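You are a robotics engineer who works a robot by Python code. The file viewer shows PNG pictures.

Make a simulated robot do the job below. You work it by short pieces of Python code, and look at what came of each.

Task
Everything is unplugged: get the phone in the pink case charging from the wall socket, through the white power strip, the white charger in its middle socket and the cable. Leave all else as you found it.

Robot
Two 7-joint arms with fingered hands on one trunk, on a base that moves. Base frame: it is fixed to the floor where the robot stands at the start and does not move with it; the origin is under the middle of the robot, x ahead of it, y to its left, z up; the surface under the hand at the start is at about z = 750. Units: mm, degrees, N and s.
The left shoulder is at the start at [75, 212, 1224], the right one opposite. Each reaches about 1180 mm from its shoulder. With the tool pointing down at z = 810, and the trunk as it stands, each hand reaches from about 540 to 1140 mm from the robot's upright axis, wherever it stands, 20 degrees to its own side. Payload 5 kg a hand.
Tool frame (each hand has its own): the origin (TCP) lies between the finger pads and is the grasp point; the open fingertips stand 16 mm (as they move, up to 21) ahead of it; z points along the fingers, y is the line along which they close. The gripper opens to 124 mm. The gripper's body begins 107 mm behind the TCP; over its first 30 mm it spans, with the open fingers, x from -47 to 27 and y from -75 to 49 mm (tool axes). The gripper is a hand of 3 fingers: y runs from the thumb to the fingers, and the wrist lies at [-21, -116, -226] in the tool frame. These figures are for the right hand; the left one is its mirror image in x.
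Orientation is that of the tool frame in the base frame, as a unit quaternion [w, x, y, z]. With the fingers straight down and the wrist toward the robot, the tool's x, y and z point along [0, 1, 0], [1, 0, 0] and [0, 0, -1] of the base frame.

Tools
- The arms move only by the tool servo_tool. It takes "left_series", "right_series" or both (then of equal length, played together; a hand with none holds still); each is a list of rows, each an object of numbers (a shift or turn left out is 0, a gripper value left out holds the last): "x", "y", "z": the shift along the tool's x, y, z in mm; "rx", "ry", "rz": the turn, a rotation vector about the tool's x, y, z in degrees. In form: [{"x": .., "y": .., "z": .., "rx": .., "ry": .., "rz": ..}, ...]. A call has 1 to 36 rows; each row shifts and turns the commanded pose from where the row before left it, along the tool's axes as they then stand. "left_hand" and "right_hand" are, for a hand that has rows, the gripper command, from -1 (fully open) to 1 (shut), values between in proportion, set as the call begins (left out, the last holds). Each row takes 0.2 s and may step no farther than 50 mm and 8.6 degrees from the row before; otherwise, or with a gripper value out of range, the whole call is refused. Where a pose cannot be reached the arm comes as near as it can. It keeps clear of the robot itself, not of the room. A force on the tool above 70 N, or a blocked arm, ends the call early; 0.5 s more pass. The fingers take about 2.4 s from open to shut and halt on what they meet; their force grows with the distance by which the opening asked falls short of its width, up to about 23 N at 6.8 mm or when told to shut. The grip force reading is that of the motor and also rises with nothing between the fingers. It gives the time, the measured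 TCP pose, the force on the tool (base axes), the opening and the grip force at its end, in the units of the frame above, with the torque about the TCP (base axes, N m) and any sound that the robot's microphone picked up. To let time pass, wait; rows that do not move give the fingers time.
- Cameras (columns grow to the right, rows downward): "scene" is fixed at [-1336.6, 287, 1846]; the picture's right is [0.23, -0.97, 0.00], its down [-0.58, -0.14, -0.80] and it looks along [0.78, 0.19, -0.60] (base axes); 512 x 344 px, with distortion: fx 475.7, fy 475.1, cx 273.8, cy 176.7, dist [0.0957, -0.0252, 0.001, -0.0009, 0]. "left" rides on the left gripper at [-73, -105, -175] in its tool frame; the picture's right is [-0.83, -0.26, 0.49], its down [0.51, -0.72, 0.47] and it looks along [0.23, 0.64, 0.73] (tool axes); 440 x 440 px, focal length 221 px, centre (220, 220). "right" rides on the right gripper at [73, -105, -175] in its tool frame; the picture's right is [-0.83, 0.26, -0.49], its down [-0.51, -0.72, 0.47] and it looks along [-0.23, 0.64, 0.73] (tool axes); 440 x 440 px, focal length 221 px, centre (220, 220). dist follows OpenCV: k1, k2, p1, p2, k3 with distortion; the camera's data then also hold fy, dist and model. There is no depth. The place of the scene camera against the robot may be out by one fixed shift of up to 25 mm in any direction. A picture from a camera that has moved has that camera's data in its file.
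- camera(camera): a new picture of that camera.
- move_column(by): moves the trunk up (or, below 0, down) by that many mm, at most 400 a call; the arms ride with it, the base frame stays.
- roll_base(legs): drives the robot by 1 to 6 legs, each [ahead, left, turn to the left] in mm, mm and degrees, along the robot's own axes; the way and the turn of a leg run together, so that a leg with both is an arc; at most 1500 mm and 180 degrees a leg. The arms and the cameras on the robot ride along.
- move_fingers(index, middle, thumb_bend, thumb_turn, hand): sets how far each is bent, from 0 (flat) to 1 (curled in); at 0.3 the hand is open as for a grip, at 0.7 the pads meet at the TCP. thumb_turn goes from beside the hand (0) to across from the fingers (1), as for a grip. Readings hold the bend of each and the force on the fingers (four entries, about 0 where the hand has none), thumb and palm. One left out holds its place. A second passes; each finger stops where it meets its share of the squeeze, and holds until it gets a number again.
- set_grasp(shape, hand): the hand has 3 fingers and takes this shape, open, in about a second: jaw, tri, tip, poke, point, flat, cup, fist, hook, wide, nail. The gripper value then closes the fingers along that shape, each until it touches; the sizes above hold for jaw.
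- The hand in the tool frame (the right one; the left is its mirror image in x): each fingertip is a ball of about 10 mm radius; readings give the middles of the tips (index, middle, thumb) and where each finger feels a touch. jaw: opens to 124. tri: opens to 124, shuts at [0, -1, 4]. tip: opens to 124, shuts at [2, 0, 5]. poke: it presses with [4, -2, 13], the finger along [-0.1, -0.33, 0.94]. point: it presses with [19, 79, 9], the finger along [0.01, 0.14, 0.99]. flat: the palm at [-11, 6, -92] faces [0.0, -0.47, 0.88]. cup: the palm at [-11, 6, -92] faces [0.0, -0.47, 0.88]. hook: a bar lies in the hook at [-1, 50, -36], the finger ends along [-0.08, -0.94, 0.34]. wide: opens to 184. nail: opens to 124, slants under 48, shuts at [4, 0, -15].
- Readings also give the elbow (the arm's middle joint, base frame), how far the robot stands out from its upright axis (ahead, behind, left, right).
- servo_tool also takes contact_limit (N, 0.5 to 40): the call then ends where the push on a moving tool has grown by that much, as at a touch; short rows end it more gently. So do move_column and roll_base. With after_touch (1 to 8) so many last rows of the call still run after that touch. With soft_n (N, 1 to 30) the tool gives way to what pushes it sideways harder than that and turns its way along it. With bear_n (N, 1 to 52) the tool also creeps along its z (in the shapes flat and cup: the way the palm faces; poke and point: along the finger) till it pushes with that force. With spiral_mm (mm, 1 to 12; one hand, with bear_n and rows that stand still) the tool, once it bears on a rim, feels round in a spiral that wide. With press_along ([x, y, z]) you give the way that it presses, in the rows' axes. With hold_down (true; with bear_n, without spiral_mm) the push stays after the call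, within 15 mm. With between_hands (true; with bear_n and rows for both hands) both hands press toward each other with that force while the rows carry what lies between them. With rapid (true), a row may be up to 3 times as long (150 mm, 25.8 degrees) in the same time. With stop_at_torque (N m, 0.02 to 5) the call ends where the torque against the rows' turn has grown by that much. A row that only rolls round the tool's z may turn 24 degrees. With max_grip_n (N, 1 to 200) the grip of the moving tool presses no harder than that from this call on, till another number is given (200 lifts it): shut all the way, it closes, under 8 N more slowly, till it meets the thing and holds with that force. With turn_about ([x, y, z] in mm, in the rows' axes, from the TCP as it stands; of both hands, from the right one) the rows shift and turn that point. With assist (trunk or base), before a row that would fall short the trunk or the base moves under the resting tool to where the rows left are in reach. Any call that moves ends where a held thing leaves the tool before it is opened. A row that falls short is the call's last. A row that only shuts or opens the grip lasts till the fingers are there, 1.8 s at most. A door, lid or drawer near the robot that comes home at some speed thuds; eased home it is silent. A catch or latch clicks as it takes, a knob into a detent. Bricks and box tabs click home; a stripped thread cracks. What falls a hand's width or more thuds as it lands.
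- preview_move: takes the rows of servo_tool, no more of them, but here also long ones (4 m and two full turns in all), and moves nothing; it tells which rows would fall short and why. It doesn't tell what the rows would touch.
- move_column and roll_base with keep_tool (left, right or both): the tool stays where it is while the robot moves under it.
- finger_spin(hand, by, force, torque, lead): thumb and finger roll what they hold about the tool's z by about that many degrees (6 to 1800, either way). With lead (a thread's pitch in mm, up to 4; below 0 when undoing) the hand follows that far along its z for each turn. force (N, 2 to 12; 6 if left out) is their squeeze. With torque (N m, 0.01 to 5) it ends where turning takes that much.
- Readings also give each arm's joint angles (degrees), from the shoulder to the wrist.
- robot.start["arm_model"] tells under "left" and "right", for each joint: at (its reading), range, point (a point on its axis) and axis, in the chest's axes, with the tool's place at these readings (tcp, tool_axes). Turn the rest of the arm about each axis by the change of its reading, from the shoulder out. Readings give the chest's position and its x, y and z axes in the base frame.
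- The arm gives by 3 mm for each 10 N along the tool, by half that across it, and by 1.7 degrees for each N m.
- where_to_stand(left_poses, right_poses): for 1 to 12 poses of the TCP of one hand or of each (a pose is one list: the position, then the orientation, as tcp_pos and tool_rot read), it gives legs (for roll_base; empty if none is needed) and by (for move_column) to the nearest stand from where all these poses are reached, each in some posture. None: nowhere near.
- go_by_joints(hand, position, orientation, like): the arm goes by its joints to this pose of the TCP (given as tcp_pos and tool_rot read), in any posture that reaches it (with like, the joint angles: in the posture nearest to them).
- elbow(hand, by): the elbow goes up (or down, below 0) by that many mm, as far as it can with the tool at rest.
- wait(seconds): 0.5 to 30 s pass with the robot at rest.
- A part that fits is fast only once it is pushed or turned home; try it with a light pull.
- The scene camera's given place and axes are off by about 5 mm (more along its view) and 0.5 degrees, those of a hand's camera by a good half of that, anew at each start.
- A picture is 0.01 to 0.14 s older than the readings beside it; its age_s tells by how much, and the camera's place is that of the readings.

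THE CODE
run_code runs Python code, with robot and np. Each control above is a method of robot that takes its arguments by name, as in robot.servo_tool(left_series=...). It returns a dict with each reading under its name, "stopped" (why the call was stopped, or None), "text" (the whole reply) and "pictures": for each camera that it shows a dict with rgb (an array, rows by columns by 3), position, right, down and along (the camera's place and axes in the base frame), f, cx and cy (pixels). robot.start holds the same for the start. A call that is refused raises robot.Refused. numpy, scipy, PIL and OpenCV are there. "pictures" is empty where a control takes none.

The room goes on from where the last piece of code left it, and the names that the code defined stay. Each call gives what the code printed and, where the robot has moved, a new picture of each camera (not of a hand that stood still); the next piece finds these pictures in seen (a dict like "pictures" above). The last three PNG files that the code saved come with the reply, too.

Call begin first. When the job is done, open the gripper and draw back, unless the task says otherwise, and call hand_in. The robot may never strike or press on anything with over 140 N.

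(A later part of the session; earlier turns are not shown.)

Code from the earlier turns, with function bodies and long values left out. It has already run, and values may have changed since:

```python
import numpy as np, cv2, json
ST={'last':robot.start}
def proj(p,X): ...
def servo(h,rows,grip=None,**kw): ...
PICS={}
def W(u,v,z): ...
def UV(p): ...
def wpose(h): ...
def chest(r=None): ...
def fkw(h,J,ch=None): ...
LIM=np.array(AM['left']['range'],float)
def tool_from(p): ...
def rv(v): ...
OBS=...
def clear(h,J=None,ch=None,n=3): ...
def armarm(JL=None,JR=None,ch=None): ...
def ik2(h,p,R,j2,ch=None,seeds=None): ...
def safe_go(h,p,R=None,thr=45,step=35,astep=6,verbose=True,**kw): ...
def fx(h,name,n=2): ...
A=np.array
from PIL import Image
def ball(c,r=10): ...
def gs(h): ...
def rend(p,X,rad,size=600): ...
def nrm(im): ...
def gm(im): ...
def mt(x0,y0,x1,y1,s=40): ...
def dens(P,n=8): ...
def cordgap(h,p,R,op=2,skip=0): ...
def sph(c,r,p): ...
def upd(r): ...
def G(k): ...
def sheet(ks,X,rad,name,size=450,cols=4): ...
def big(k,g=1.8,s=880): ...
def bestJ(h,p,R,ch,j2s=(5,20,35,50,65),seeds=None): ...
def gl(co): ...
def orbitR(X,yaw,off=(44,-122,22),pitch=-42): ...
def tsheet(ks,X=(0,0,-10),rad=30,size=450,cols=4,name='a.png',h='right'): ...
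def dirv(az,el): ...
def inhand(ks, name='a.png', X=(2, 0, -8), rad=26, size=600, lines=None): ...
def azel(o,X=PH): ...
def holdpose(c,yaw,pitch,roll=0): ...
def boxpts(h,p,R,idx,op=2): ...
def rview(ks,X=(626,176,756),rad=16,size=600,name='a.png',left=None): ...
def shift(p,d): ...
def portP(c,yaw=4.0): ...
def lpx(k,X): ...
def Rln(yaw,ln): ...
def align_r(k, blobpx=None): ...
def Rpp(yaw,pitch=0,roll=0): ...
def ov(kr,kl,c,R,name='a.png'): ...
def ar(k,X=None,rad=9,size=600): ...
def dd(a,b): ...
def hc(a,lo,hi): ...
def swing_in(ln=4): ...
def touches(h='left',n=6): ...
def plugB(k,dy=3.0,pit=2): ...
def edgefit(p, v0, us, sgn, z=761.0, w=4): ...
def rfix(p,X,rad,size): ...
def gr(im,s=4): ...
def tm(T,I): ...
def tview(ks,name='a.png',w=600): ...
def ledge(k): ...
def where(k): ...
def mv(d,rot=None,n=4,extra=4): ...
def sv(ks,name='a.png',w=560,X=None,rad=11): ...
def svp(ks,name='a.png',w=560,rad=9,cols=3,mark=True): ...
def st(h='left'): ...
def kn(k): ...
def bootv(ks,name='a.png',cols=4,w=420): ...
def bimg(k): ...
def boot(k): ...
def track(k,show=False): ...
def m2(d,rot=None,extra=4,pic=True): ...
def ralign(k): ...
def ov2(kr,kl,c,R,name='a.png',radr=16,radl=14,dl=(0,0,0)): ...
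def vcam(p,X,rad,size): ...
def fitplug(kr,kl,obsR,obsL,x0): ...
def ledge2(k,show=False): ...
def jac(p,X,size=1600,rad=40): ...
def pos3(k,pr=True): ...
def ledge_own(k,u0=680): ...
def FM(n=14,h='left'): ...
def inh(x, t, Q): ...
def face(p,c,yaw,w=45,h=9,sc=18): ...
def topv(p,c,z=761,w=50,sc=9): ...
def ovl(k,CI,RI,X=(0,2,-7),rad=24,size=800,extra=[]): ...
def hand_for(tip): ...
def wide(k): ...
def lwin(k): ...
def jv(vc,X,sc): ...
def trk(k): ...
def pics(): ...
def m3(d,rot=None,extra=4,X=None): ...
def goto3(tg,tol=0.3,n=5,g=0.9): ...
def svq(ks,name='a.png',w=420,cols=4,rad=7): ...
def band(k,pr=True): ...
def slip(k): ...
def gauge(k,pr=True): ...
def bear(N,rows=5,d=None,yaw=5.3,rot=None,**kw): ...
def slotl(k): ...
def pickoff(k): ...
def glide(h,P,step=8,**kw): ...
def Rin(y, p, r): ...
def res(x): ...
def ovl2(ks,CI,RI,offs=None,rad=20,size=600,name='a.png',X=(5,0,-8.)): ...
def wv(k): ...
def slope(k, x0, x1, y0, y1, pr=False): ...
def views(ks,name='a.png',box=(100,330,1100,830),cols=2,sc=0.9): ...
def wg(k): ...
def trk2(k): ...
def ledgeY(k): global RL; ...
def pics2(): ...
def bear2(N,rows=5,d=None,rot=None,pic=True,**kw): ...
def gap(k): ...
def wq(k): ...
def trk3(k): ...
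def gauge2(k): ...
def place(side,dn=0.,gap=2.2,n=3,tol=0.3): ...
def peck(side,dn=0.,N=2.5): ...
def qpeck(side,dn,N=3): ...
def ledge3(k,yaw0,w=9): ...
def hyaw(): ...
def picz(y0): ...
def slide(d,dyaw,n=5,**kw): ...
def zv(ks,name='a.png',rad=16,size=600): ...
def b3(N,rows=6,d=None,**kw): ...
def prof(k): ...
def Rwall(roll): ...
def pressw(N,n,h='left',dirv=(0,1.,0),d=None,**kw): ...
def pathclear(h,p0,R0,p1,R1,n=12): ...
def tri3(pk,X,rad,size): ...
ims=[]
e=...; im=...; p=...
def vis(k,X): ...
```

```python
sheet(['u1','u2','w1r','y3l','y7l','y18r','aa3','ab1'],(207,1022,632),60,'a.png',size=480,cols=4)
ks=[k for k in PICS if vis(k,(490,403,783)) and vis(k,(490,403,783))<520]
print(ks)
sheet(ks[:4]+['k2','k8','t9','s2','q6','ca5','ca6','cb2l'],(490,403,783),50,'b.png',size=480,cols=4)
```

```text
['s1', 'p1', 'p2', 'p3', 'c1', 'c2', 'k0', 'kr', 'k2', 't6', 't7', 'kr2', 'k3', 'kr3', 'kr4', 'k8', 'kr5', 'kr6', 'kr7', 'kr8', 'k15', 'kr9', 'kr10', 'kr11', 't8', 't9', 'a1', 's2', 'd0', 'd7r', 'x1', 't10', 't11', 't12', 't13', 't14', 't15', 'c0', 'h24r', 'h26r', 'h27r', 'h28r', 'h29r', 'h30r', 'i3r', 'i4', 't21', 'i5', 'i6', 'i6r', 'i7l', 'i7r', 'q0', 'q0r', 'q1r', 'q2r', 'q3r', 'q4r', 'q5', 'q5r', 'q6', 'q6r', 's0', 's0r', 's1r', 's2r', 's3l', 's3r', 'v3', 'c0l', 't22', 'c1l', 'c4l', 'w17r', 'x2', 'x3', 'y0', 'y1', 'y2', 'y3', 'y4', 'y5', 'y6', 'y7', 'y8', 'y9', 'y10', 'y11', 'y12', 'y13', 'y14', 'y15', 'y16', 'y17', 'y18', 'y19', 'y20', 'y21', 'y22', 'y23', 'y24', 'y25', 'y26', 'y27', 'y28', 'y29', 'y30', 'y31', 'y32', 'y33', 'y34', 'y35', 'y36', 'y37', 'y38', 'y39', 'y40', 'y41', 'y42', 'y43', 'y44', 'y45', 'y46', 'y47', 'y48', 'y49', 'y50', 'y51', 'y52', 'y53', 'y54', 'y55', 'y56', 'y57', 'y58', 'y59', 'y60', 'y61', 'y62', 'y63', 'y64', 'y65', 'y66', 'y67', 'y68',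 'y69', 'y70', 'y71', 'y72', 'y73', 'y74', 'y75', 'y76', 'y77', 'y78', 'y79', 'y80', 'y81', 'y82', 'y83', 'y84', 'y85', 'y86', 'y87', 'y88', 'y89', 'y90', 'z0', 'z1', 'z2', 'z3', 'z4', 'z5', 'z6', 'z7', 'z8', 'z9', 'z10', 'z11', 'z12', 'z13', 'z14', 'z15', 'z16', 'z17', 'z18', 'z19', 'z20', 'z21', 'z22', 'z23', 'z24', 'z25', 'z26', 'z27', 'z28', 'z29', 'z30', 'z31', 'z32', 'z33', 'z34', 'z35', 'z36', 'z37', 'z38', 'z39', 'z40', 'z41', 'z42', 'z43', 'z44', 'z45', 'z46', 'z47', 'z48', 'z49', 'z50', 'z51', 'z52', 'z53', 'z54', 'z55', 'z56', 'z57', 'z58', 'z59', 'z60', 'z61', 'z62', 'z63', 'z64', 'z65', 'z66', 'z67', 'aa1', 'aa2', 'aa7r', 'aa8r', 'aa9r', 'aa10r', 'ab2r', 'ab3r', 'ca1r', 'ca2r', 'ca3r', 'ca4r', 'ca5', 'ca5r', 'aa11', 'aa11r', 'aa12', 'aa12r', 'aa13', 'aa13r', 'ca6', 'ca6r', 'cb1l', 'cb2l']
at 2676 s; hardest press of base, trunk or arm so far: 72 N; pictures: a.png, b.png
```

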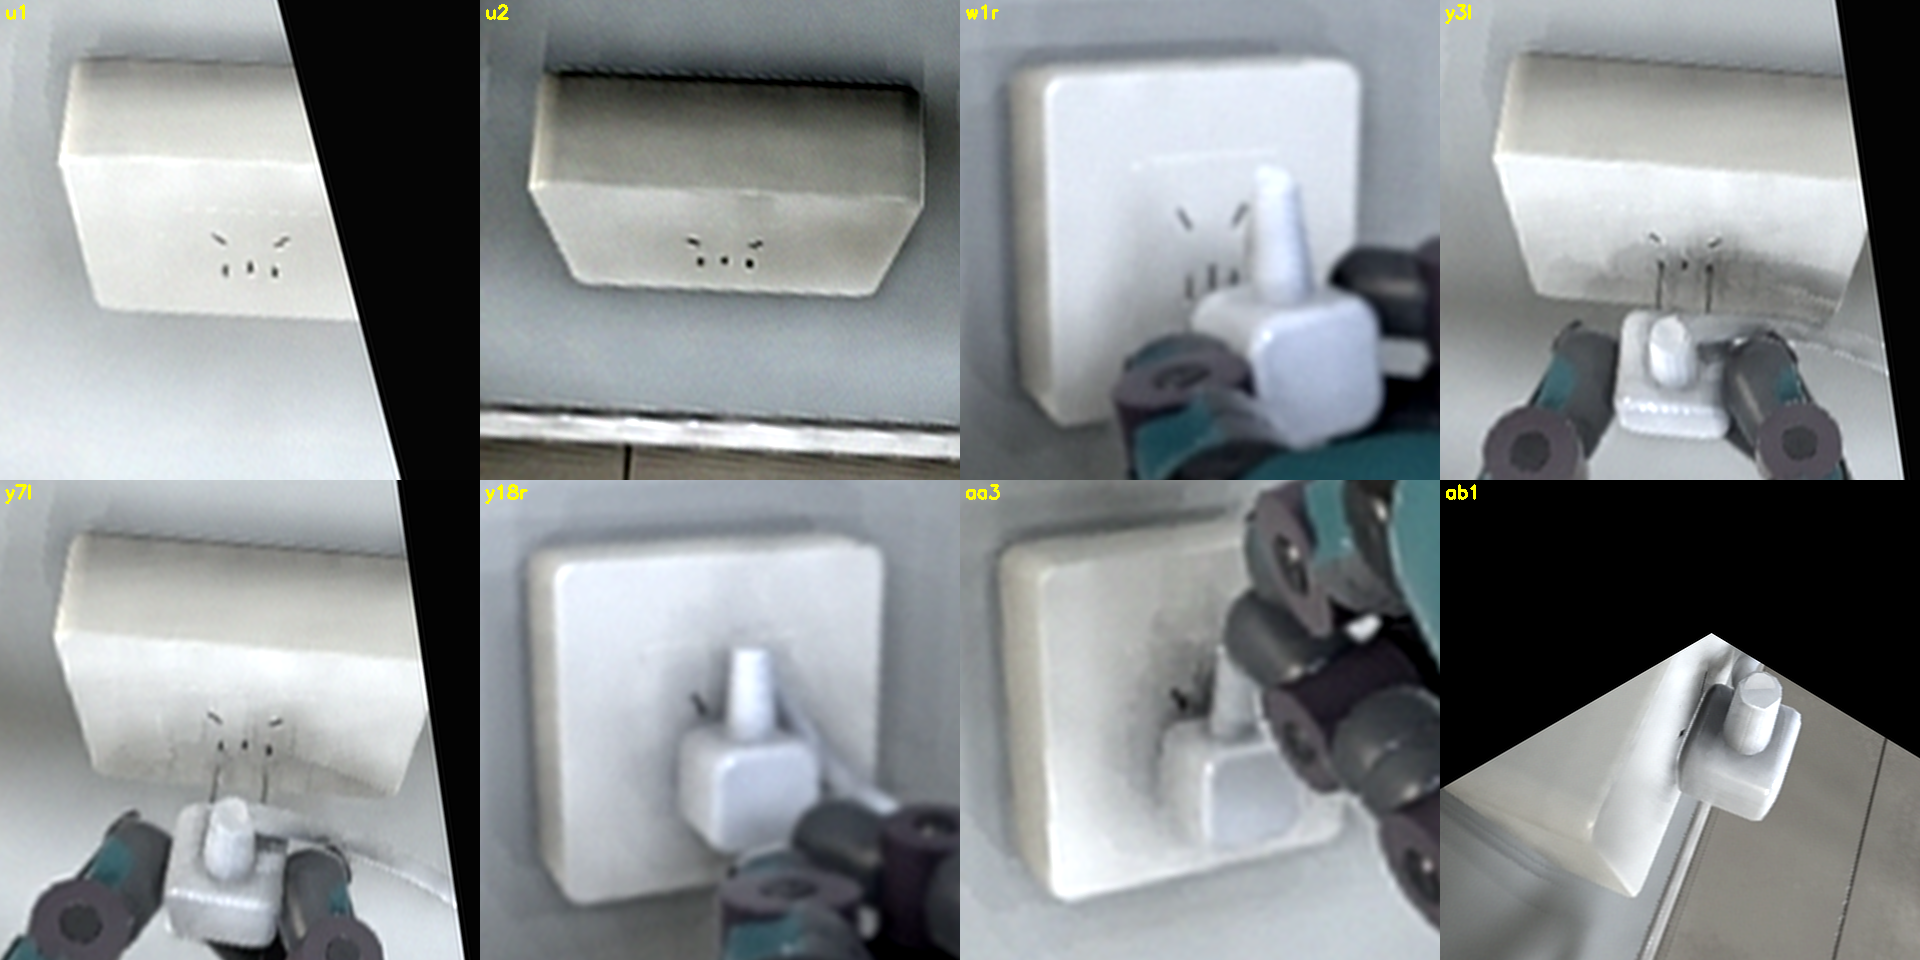

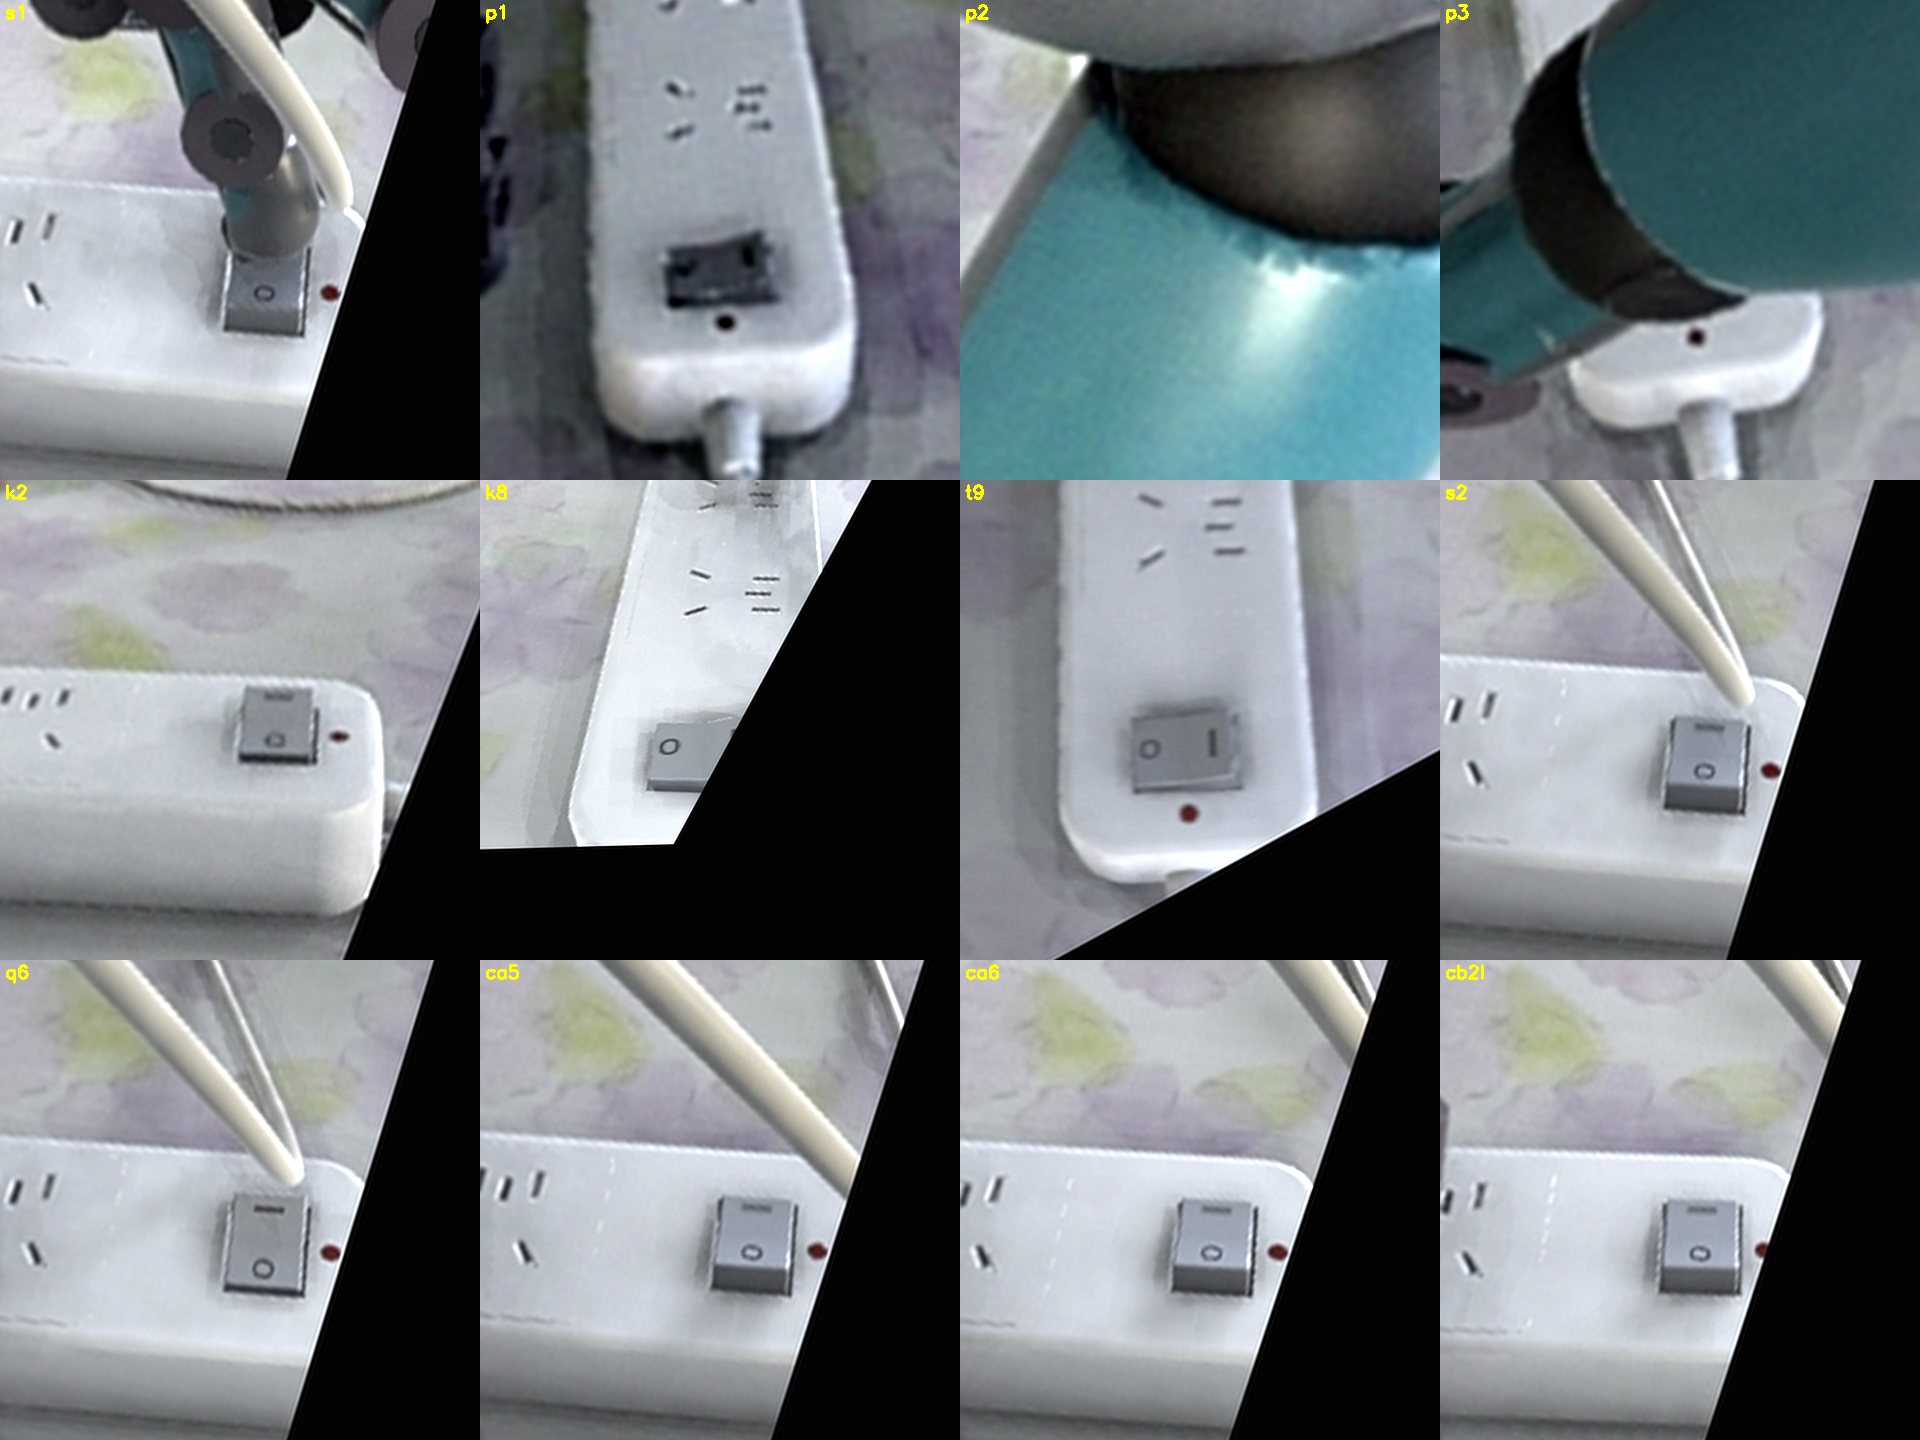

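```python
sheet(['y3l','y7l','y18r','ab1'],(210,1005,630),35,'a.png',size=900,cols=2)
Image.fromarray(big('ab1',1.3,1320)).save('b.png')
```

```text
at 2676 s; hardest press of base, trunk or arm so far: 72 N; pictures: a.png, b.png
```

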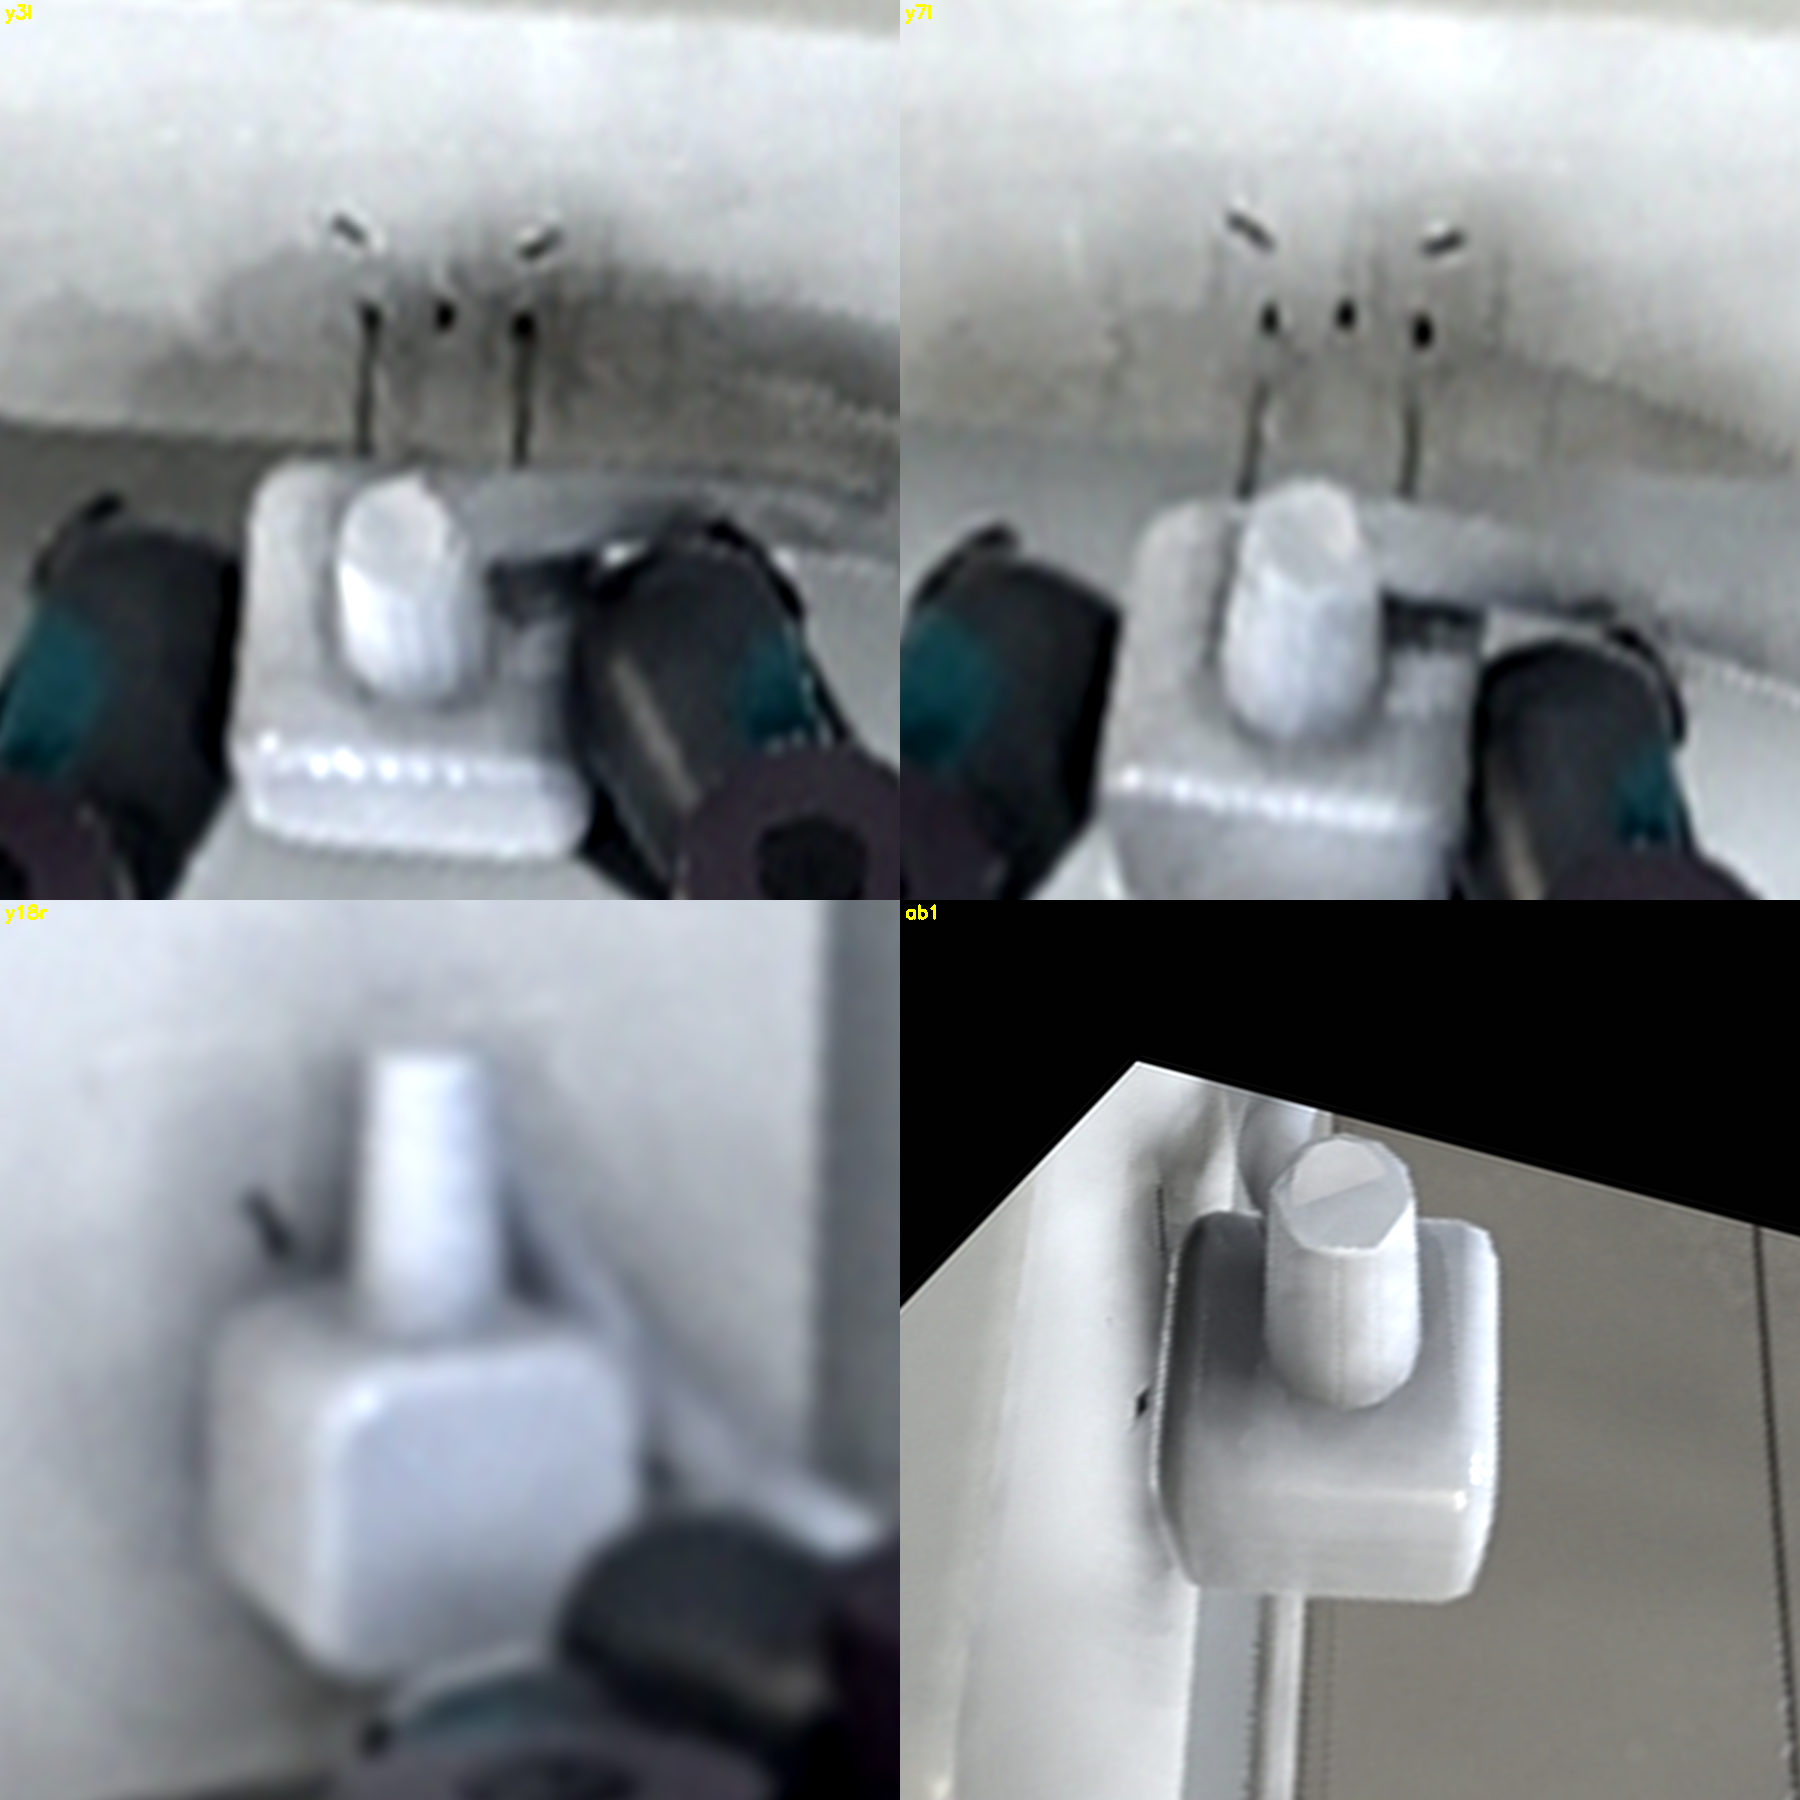

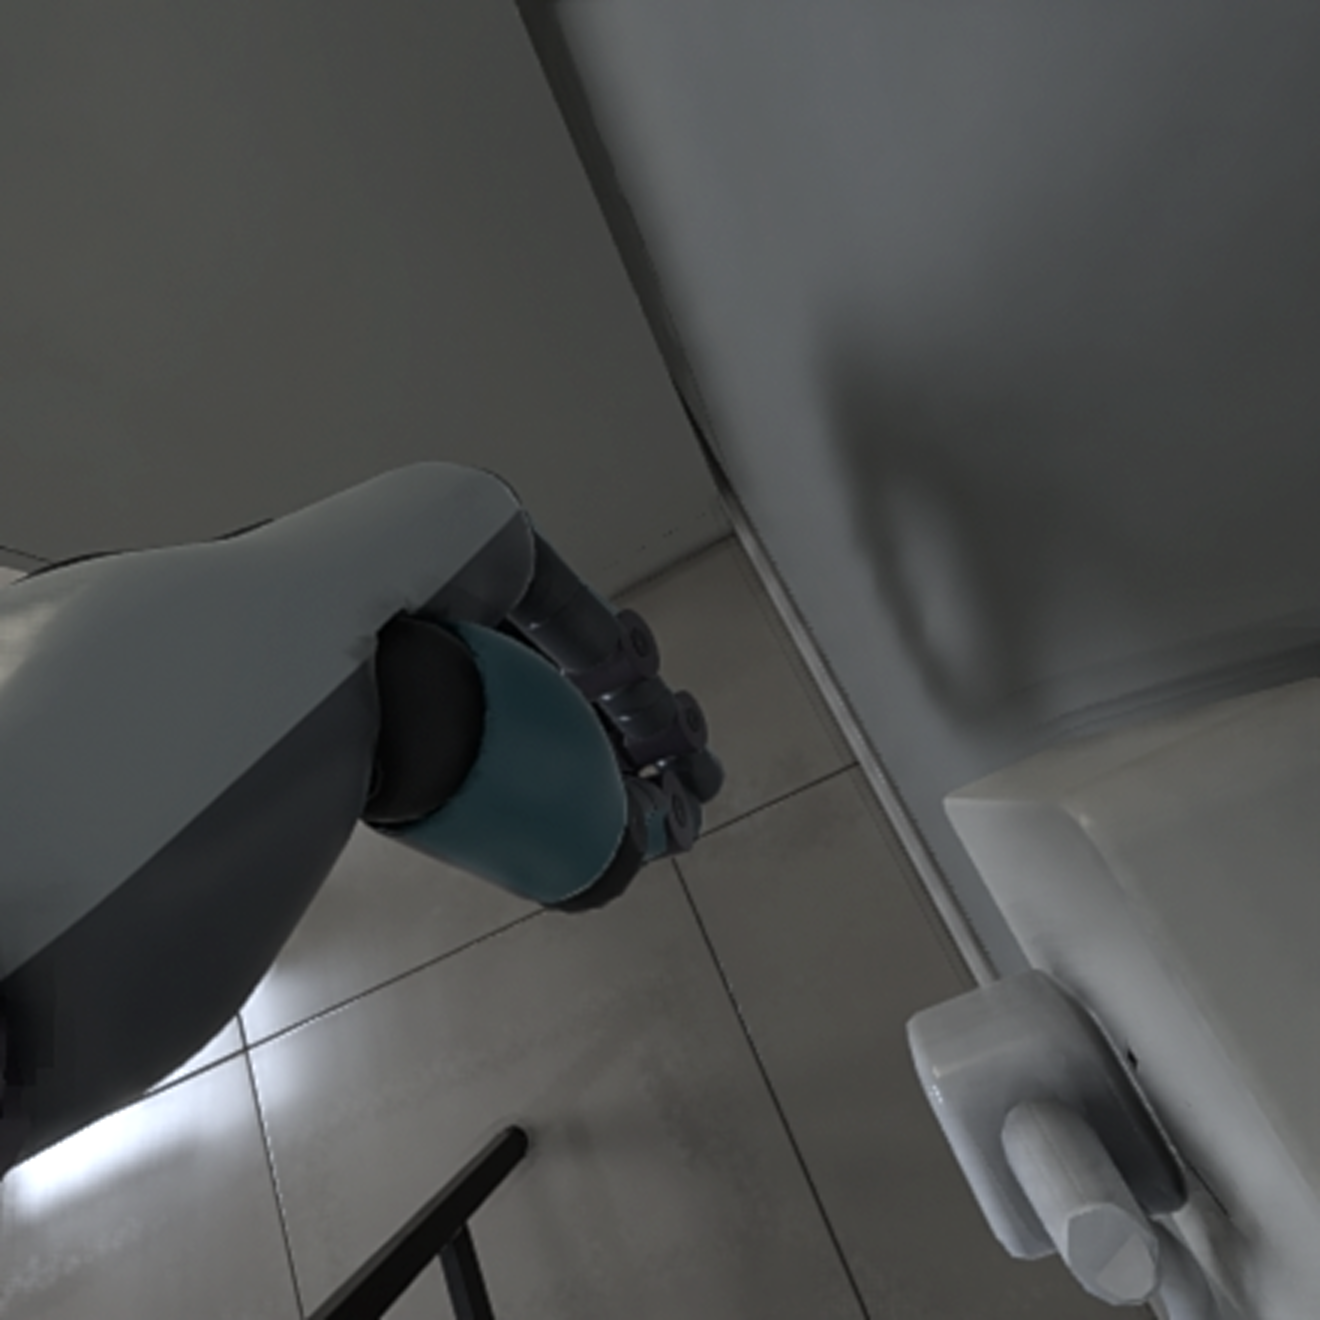

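```python
ims=[]
for k,X in [('k2',(470,399,781)),('t9',(470,399,781)),('q6',(472,398,781)),('s2',(472,398,781)),('ca1',(517,357,781)),('ca5',(474,400,781)),('ca6',(476,398,781)),('ca1r',(517,357,781))]:
    im,_=rend(G(k),X,16,300); 
    red=im[...,0]-(im[...,1]+im[...,2])/2; red=cv2.GaussianBlur(red,(0,0),6); y,x=np.unravel_index(red.argmax(),red.shape)
    c=im[max(0,y-5):y+5,max(0,x-5):x+5].mean((0,1)); w=np.percentile(im.reshape(-1,3),70,axis=0)
    print(k,c.round(),w.round(),(c/w).round(2)); ims.append(np.clip(im*1.6,0,255).astype(np.uint8))
Image.fromarray(np.vstack([np.hstack(ims[:4]),np.hstack(ims[4:])])).save('a.png')
for k in ['y11r','y14r','y17r','aa4','aa6','aa10']:
    p,R=tool_from(PICS[k]); print(k,p.round(1),R.round(2).T.tolist())
```

```text
k2 [22. 14. 15.] [83. 85. 88.] [0.27 0.16 0.17]
t9 [47. 17. 17.] [110. 114. 121.] [0.43 0.15 0.14]
q6 [38. 13. 12.] [79. 81. 83.] [0.48 0.16 0.15]
s2 [33.  6.  7.] [85. 87. 89.] [0.39 0.07 0.07]
ca1 [29. 11. 13.] [106. 109. 114.] [0.28 0.1  0.11]
ca5 [39. 13. 13.] [95. 96. 98.] [0.41 0.13 0.13]
ca6 [39. 13. 13.] [91. 93. 98.] [0.43 0.14 0.13]
ca1r [70. 67. 73.] [129. 134. 142.] [0.54 0.5  0.52]
y11r [203.6 997.  613.9] [[0.37, -0.04, 0.93], [0.92, -0.11, -0.38], [0.12, 0.99, -0.0]]
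y14r [203.  961.2 615.3] [[0.37, -0.04, 0.93], [0.92, -0.12, -0.38], [0.12, 0.99, -0.0]]
y17r [205.6 980.8 613.4] [[0.2, -0.01, 0.98], [0.98, -0.0, -0.2], [0.0, 1.0, 0.01]]
aa4 [201.4 939.2 600.8] [[0.87, 0.0, 0.5], [0.5, 0.0, -0.87], [-0.0, 1.0, -0.0]]
aa6 [204.1 977.5 621.5] [[0.87, -0.0, 0.5], [0.5, -0.0, -0.87], [0.0, 1.0, -0.0]]
aa10 [204.8 978.  619.4] [[0.87, 0.01, 0.5], [0.5, -0.01, -0.87], [-0.0, 1.0, -0.01]]
at 2676 s; hardest press of base, trunk or arm so far: 72 N; pictures: a.png
```

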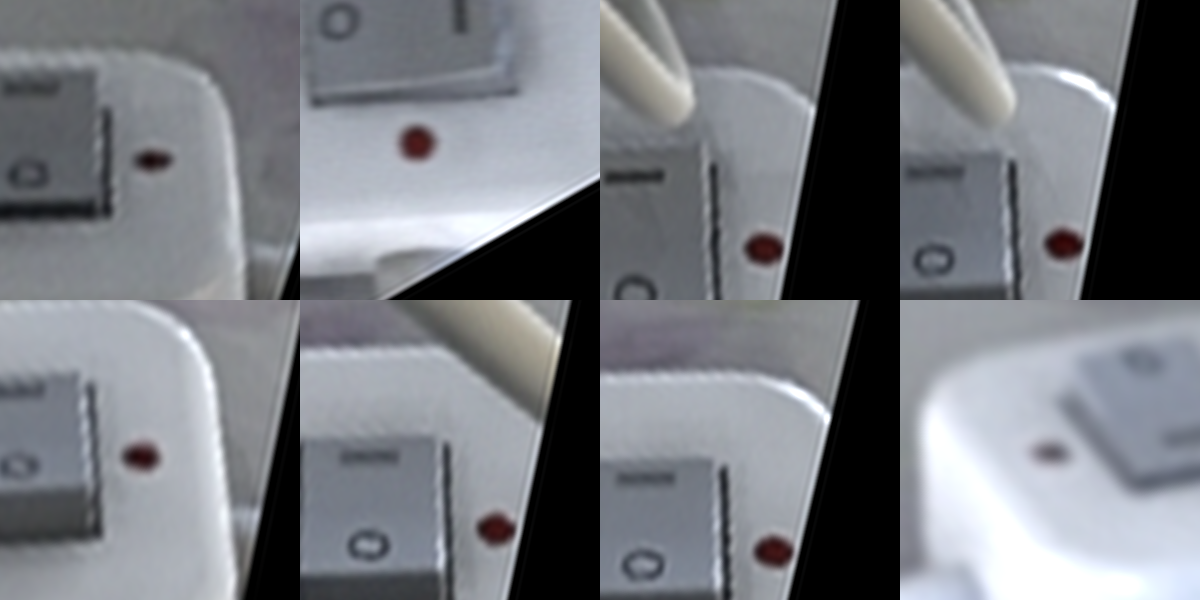

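```python
p,R=wpose('right')
glide('right',p+A([0,-35,20.]),step=10)
pO,RO_=tool_from(PICS['ca1r']); print(pO)
safe_go('right',pO,RO_,thr=30,step=25,astep=5,contact_limit=8)
servo('left',[{}]*3,grip=-0.25)
p,R=wpose('left')
glide('left',p-R[:,2]*70,step=10,contact_limit=4)
fx('left','cc1',2); fx('right','cc1r',2)
Image.fromarray(np.hstack([big('cc1',1.4),big('cc1r',1.4)])).save('a.png')
print(ST['last']['left_joint angles'],LIM)
```

```text
right [728.08 405.98 921.  ] [-0.17 -0.1  -0.05] 39.4 
[620.3  272.18 899.77]
right uvz [622.87 273.12 898.3 ] F [ 0.   0.  -0.3] M [0.02, 0.0, 0.01] w 39.4 g 0.1 stop: None
    err [ 2.57  0.94 -1.47] [ 0.22 -0.12  0.01] J [85.8, 21.6, -96.9, 88.4, 37.2, 10.6, 18.8] elbow [ 417.84 -357.36 1106.7 ]
    clear [(125, 'arc', 'hand'), (153, 'table', 'cam'), (160, 'phone', 'hand')] worst arm 119 arm-arm (276, 'hand', 'hand')
left [575.37 486.24 839.3 ] [0.11 0.04 0.26] 77.5 
[66.7, 78.1, -88.4, 81.9, 23.3, 38.0, 117.5] [[ -66.  170.]
 [ -23.  147.]
 [-147.  147.]
 [   2.  144.]
 [-164.  164.]
 [-115.  115.]
 [-172.  172.]]
at 2693 s; hardest press of base, trunk or arm so far: 72 N; pictures: scene, right, left, a.png
```

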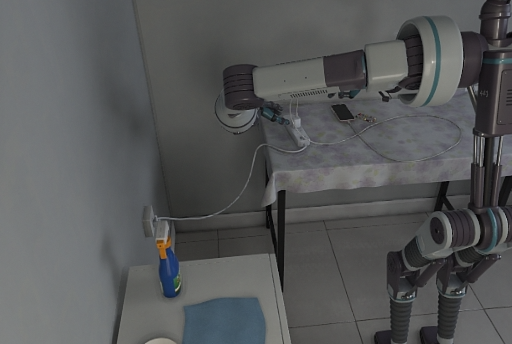

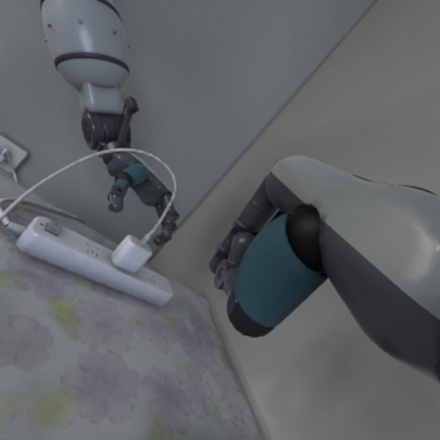

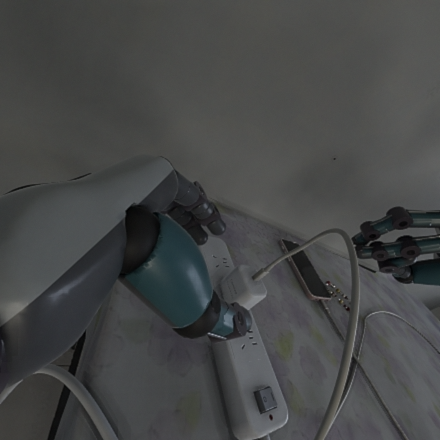

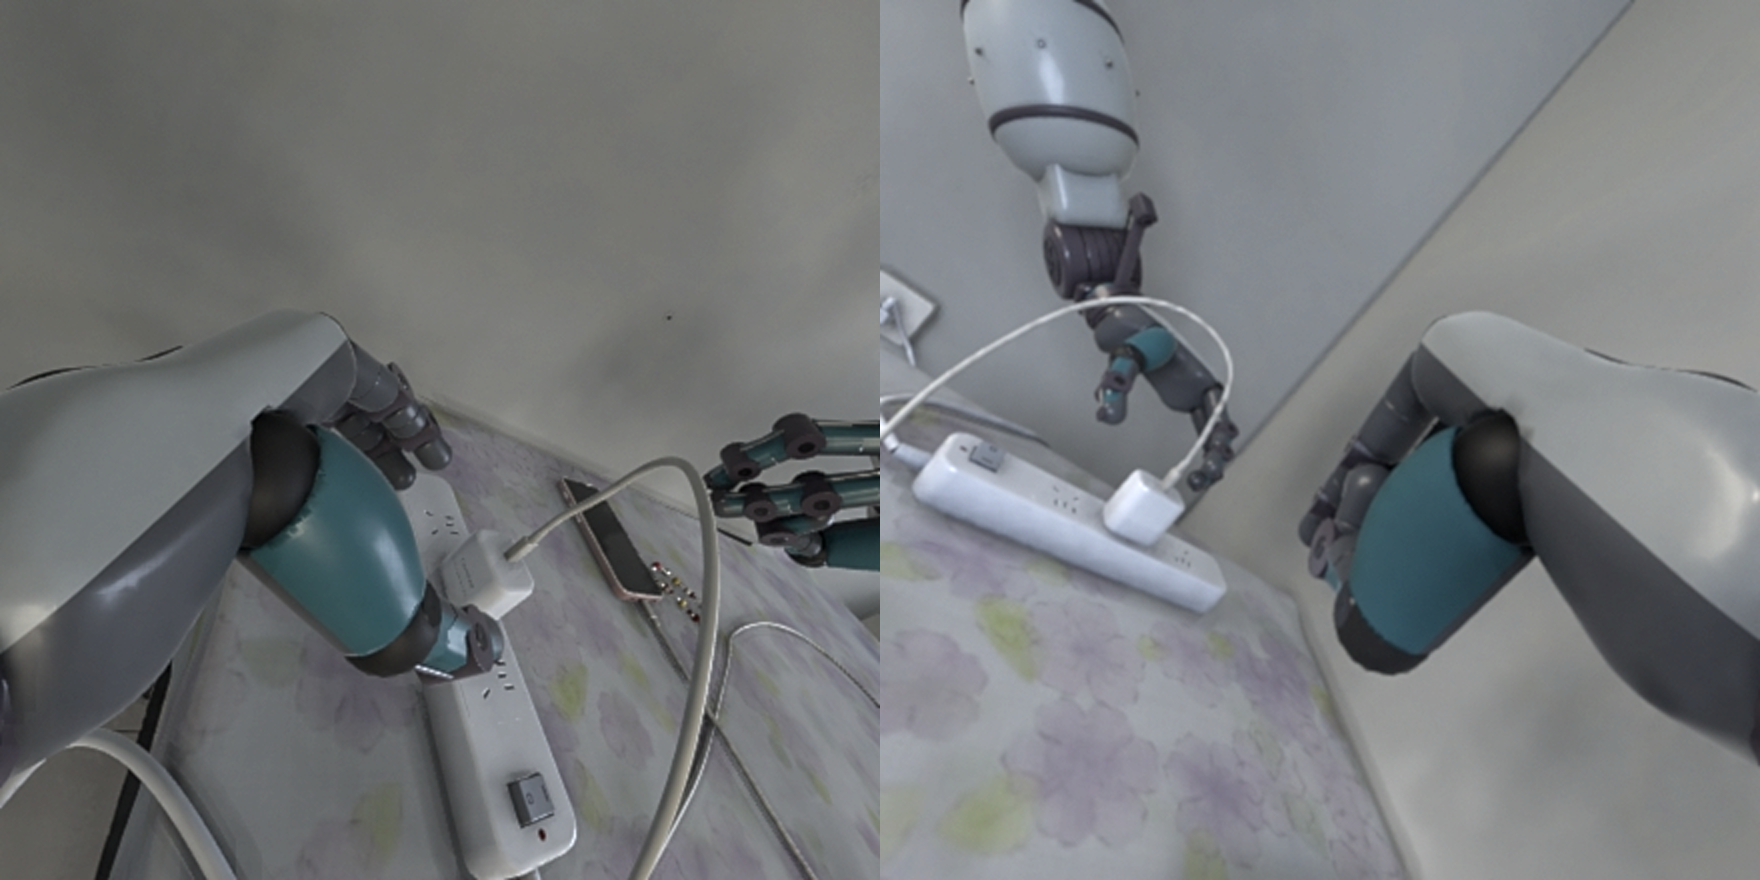

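```python
ch=chest()
OB0=dict(OBS)
for roll in (-270,-225,-180,-135,-90,-45,0,45,90):
    R=Rwall(roll); res=[]
    for j2 in (20,45,70):
        J,e,a=ik2('left',A([207,1000,621.]),R,j2,ch,seeds=[[20,j2,-20,40,60,-40,0],[20,j2,-20,40,-60,-40,0],[20,j2,20,40,-60,40,0],[20,j2,-60,40,120,40,-60],[20,j2,40,40,0,0,0]])
        res.append((round(e,1),round(a,1),J.round().tolist(),clear('left',J,ch,4)))
    res.sort(key=lambda z:z[0]+z[1]); print(roll,res[0])
```

```text
-270 (np.float64(21.2), np.float64(3.5), [44.0, 32.0, 82.0, 9.0, 44.0, 67.0, 45.0], [(-62, 'mains3', 'fore'), (-45, 'mains2', 'hand'), (-30, 'flap', 'fore'), (13, 'mains1', 'hand')])
-225 (np.float64(44.8), np.float64(7.7), [41.0, 39.0, -101.0, 9.0, 25.0, -86.0, -158.0], [(-30, 'mains2', 'hand'), (-15, 'flap', 'fore'), (-13, 'mains3', 'cam'), (27, 'mains1', 'hand')])
-180 (np.float64(42.0), np.float64(7.1), [35.0, 31.0, 99.0, 9.0, -18.0, 80.0, -10.0], [(-15, 'mains2', 'cam'), (13, 'mains3', 'cam'), (26, 'mains1', 'hand'), (44, 'flap', 'fore')])
-135 (np.float64(13.5), np.float64(2.2), [29.0, 32.0, 89.0, 9.0, -29.0, 72.0, -38.0], [(1, 'mains2', 'hand'), (10, 'mains1', 'hand'), (68, 'socket', 'hand'), (94, 'mains3', 'hand')])
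-90 (np.float64(0.0), np.float64(0.0), [18.0, 20.0, 68.0, 46.0, -31.0, 33.0, -53.0], [(-1, 'mains2', 'hand'), (1, 'mains1', 'hand'), (60, 'socket', 'hand'), (97, 'mains3', 'hand')])
-45 (np.float64(0.0), np.float64(0.0), [12.0, 20.0, 56.0, 62.0, 18.0, -10.0, -128.0], [(-13, 'mains2', 'hand'), (0, 'mains1', 'hand'), (60, 'socket', 'hand'), (88, 'mains3', 'hand')])
0 (np.float64(0.0), np.float64(0.0), [22.0, 20.0, 57.0, 60.0, -31.0, -36.0, -126.0], [(-27, 'mains2', 'hand'), (0, 'mains1', 'hand'), (9, 'mains3', 'fore'), (30, 'flap', 'fore')])
45 (np.float64(0.0), np.float64(0.0), [22.0, 45.0, -8.0, 40.0, -13.0, -69.0, -110.0], [(-62, 'mains3', 'fore'), (-45, 'mains2', 'hand'), (0, 'mains1', 'hand'), (30, 'flap', 'fore')])
90 (np.float64(21.2), np.float64(3.5), [44.0, 32.0, 83.0, 9.0, 44.0, 67.0, 45.0], [(-62, 'mains3', 'fore'), (-45, 'mains2', 'hand'), (-30, 'flap', 'fore'), (13, 'mains1', 'hand')])
at 2693 s; hardest press of base, trunk or arm so far: 72 N; pictures: none, as the robot has not moved
```

```python
p,R=wpose('left')
safe_go('left',A([520,560,1020.]),R,thr=40,step=30)
ch=chest()
Rw=Rwall(-90)
for P_ in ([300,700,1050],[220,830,900],[195,900,700],[200,940,625]):
    for j2 in (20,40):
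        J,e,a=ik2('left',A(P_,float),Rw,j2,ch,seeds=[[20,j2,-20,60,60,-40,0],[18,j2,68,46,-31,33,-53],[20,j2,0,60,0,0,-60],[30,j2,-30,80,30,-30,-60]])
        print(P_,round(e,1),J.round().tolist(),clear('left',J,ch,3))
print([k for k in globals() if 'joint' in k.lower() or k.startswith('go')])
```

```text
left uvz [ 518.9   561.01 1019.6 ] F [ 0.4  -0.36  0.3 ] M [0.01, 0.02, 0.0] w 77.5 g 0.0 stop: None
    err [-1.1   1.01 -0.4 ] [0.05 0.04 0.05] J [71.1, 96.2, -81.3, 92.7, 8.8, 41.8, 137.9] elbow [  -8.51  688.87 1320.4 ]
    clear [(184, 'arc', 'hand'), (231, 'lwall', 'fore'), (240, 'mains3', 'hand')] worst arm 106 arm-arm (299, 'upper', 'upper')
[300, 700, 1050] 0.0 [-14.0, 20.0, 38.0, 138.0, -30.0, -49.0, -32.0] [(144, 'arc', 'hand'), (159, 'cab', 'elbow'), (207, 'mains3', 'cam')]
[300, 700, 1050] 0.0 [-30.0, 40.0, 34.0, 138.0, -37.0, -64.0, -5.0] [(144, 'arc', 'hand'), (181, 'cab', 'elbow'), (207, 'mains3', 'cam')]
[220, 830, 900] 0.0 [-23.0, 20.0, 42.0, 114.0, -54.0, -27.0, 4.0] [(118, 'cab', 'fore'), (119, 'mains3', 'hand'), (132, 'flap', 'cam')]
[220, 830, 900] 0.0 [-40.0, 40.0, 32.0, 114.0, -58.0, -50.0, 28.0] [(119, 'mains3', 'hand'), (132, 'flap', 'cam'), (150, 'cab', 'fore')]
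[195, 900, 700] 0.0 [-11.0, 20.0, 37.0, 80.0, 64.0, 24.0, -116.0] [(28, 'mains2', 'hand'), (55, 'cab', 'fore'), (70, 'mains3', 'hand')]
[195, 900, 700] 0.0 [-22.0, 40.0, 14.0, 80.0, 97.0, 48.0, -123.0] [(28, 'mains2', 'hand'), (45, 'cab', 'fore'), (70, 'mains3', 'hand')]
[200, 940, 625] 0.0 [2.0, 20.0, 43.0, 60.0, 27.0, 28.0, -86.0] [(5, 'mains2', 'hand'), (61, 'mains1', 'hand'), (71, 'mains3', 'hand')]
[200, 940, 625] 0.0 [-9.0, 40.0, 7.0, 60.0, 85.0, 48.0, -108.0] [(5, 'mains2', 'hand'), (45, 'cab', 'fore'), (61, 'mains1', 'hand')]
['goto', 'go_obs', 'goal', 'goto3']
at 2696 s; hardest press of base, trunk or arm so far: 72 N; pictures: scene, left
```

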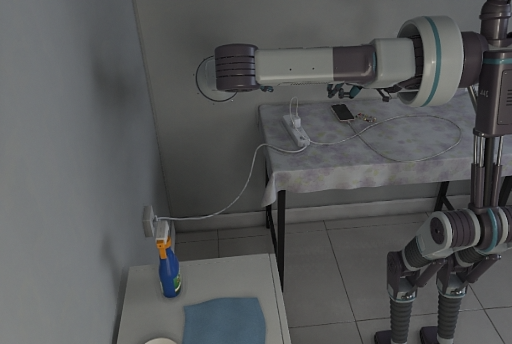

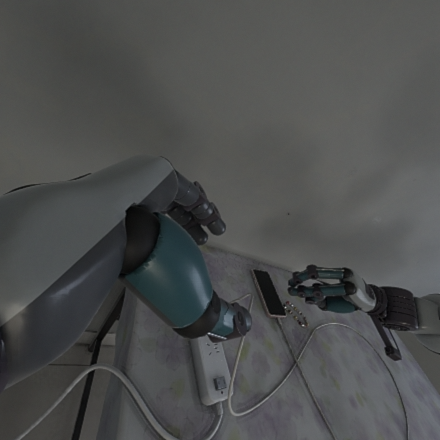

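```python
p,R=wpose('left')
safe_go('left',A([500,600,1130.]),R,thr=40,step=30)
ch=chest()
Rm=rv(A([-40.,0,0]))@Rwall(-70)
print(Rm.round(2).T)
Pm=A([380,720,1100.])
J,e,a=ik2('left',Pm,Rm,35,ch,seeds=[[20,35,-20,90,60,-40,0],[18,35,30,90,-31,33,-53],[20,35,0,90,0,0,-60]]); print(J.round(),e,clear('left',J,ch,3))
J0=A(ST['last']['left_joint angles'])
for t in np.linspace(0,1,7):
    Jt=J0+(J-J0)*t; print(round(t,2),fkw('left',Jt,ch)[0].round(),clear('left',Jt,ch,2),armarm(Jt,None,ch))
```

```text
left uvz [ 499.99  601.12 1132.5 ] F [-0.51 -0.24 -0.4 ] M [-0.0, 0.02, -0.01] w 77.5 g 0.1 stop: None
    err [-0.01  1.12  2.5 ] [-0.03  0.18 -0.  ] J [75.7, 103.1, -75.2, 93.2, -1.0, 47.6, 153.4] elbow [ -53.58  682.16 1350.  ]
    clear [(190, 'lwall', 'fore'), (286, 'arc', 'hand'), (292, 'bottle', 'elbow')] worst arm 191 arm-arm (299, 'upper', 'upper')
[[ 0.34  0.6   0.72]
 [ 0.94 -0.22 -0.26]
 [ 0.    0.77 -0.64]]
[  23.   35.   47.  128.   24. -103.  -62.] 0.00024318564527268157 [(178, 'cab', 'elbow'), (203, 'flap', 'elbow'), (233, 'arc', 'fore')]
0.0 [ 500.  601. 1132.] [(190, 'lwall', 'fore'), (286, 'arc', 'hand')] (299, 'upper', 'upper')
0.17 [ 654.  508. 1183.] [(202, 'bwall', 'hand'), (276, 'arc', 'hand')] (299, 'upper', 'upper')
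0.33 [ 744.  461. 1251.] [(147, 'bwall', 'hand'), (285, 'arc', 'fore')] (299, 'upper', 'upper')
0.5 [ 760.  490. 1297.] [(144, 'bwall', 'hand'), (265, 'arc', 'fore')] (299, 'upper', 'upper')
0.67 [ 700.  578. 1282.] [(185, 'bwall', 'hand'), (231, 'arc', 'fore')] (299, 'upper', 'upper')
0.83 [ 568.  671. 1206.] [(213, 'arc', 'fore'), (220, 'flap', 'elbow')] (299, 'upper', 'upper')
1.0 [ 380.  720. 1100.] [(178, 'cab', 'elbow'), (203, 'flap', 'elbow')] (299, 'upper', 'upper')
at 2699 s; hardest press of base, trunk or arm so far: 72 N; pictures: scene, left
```

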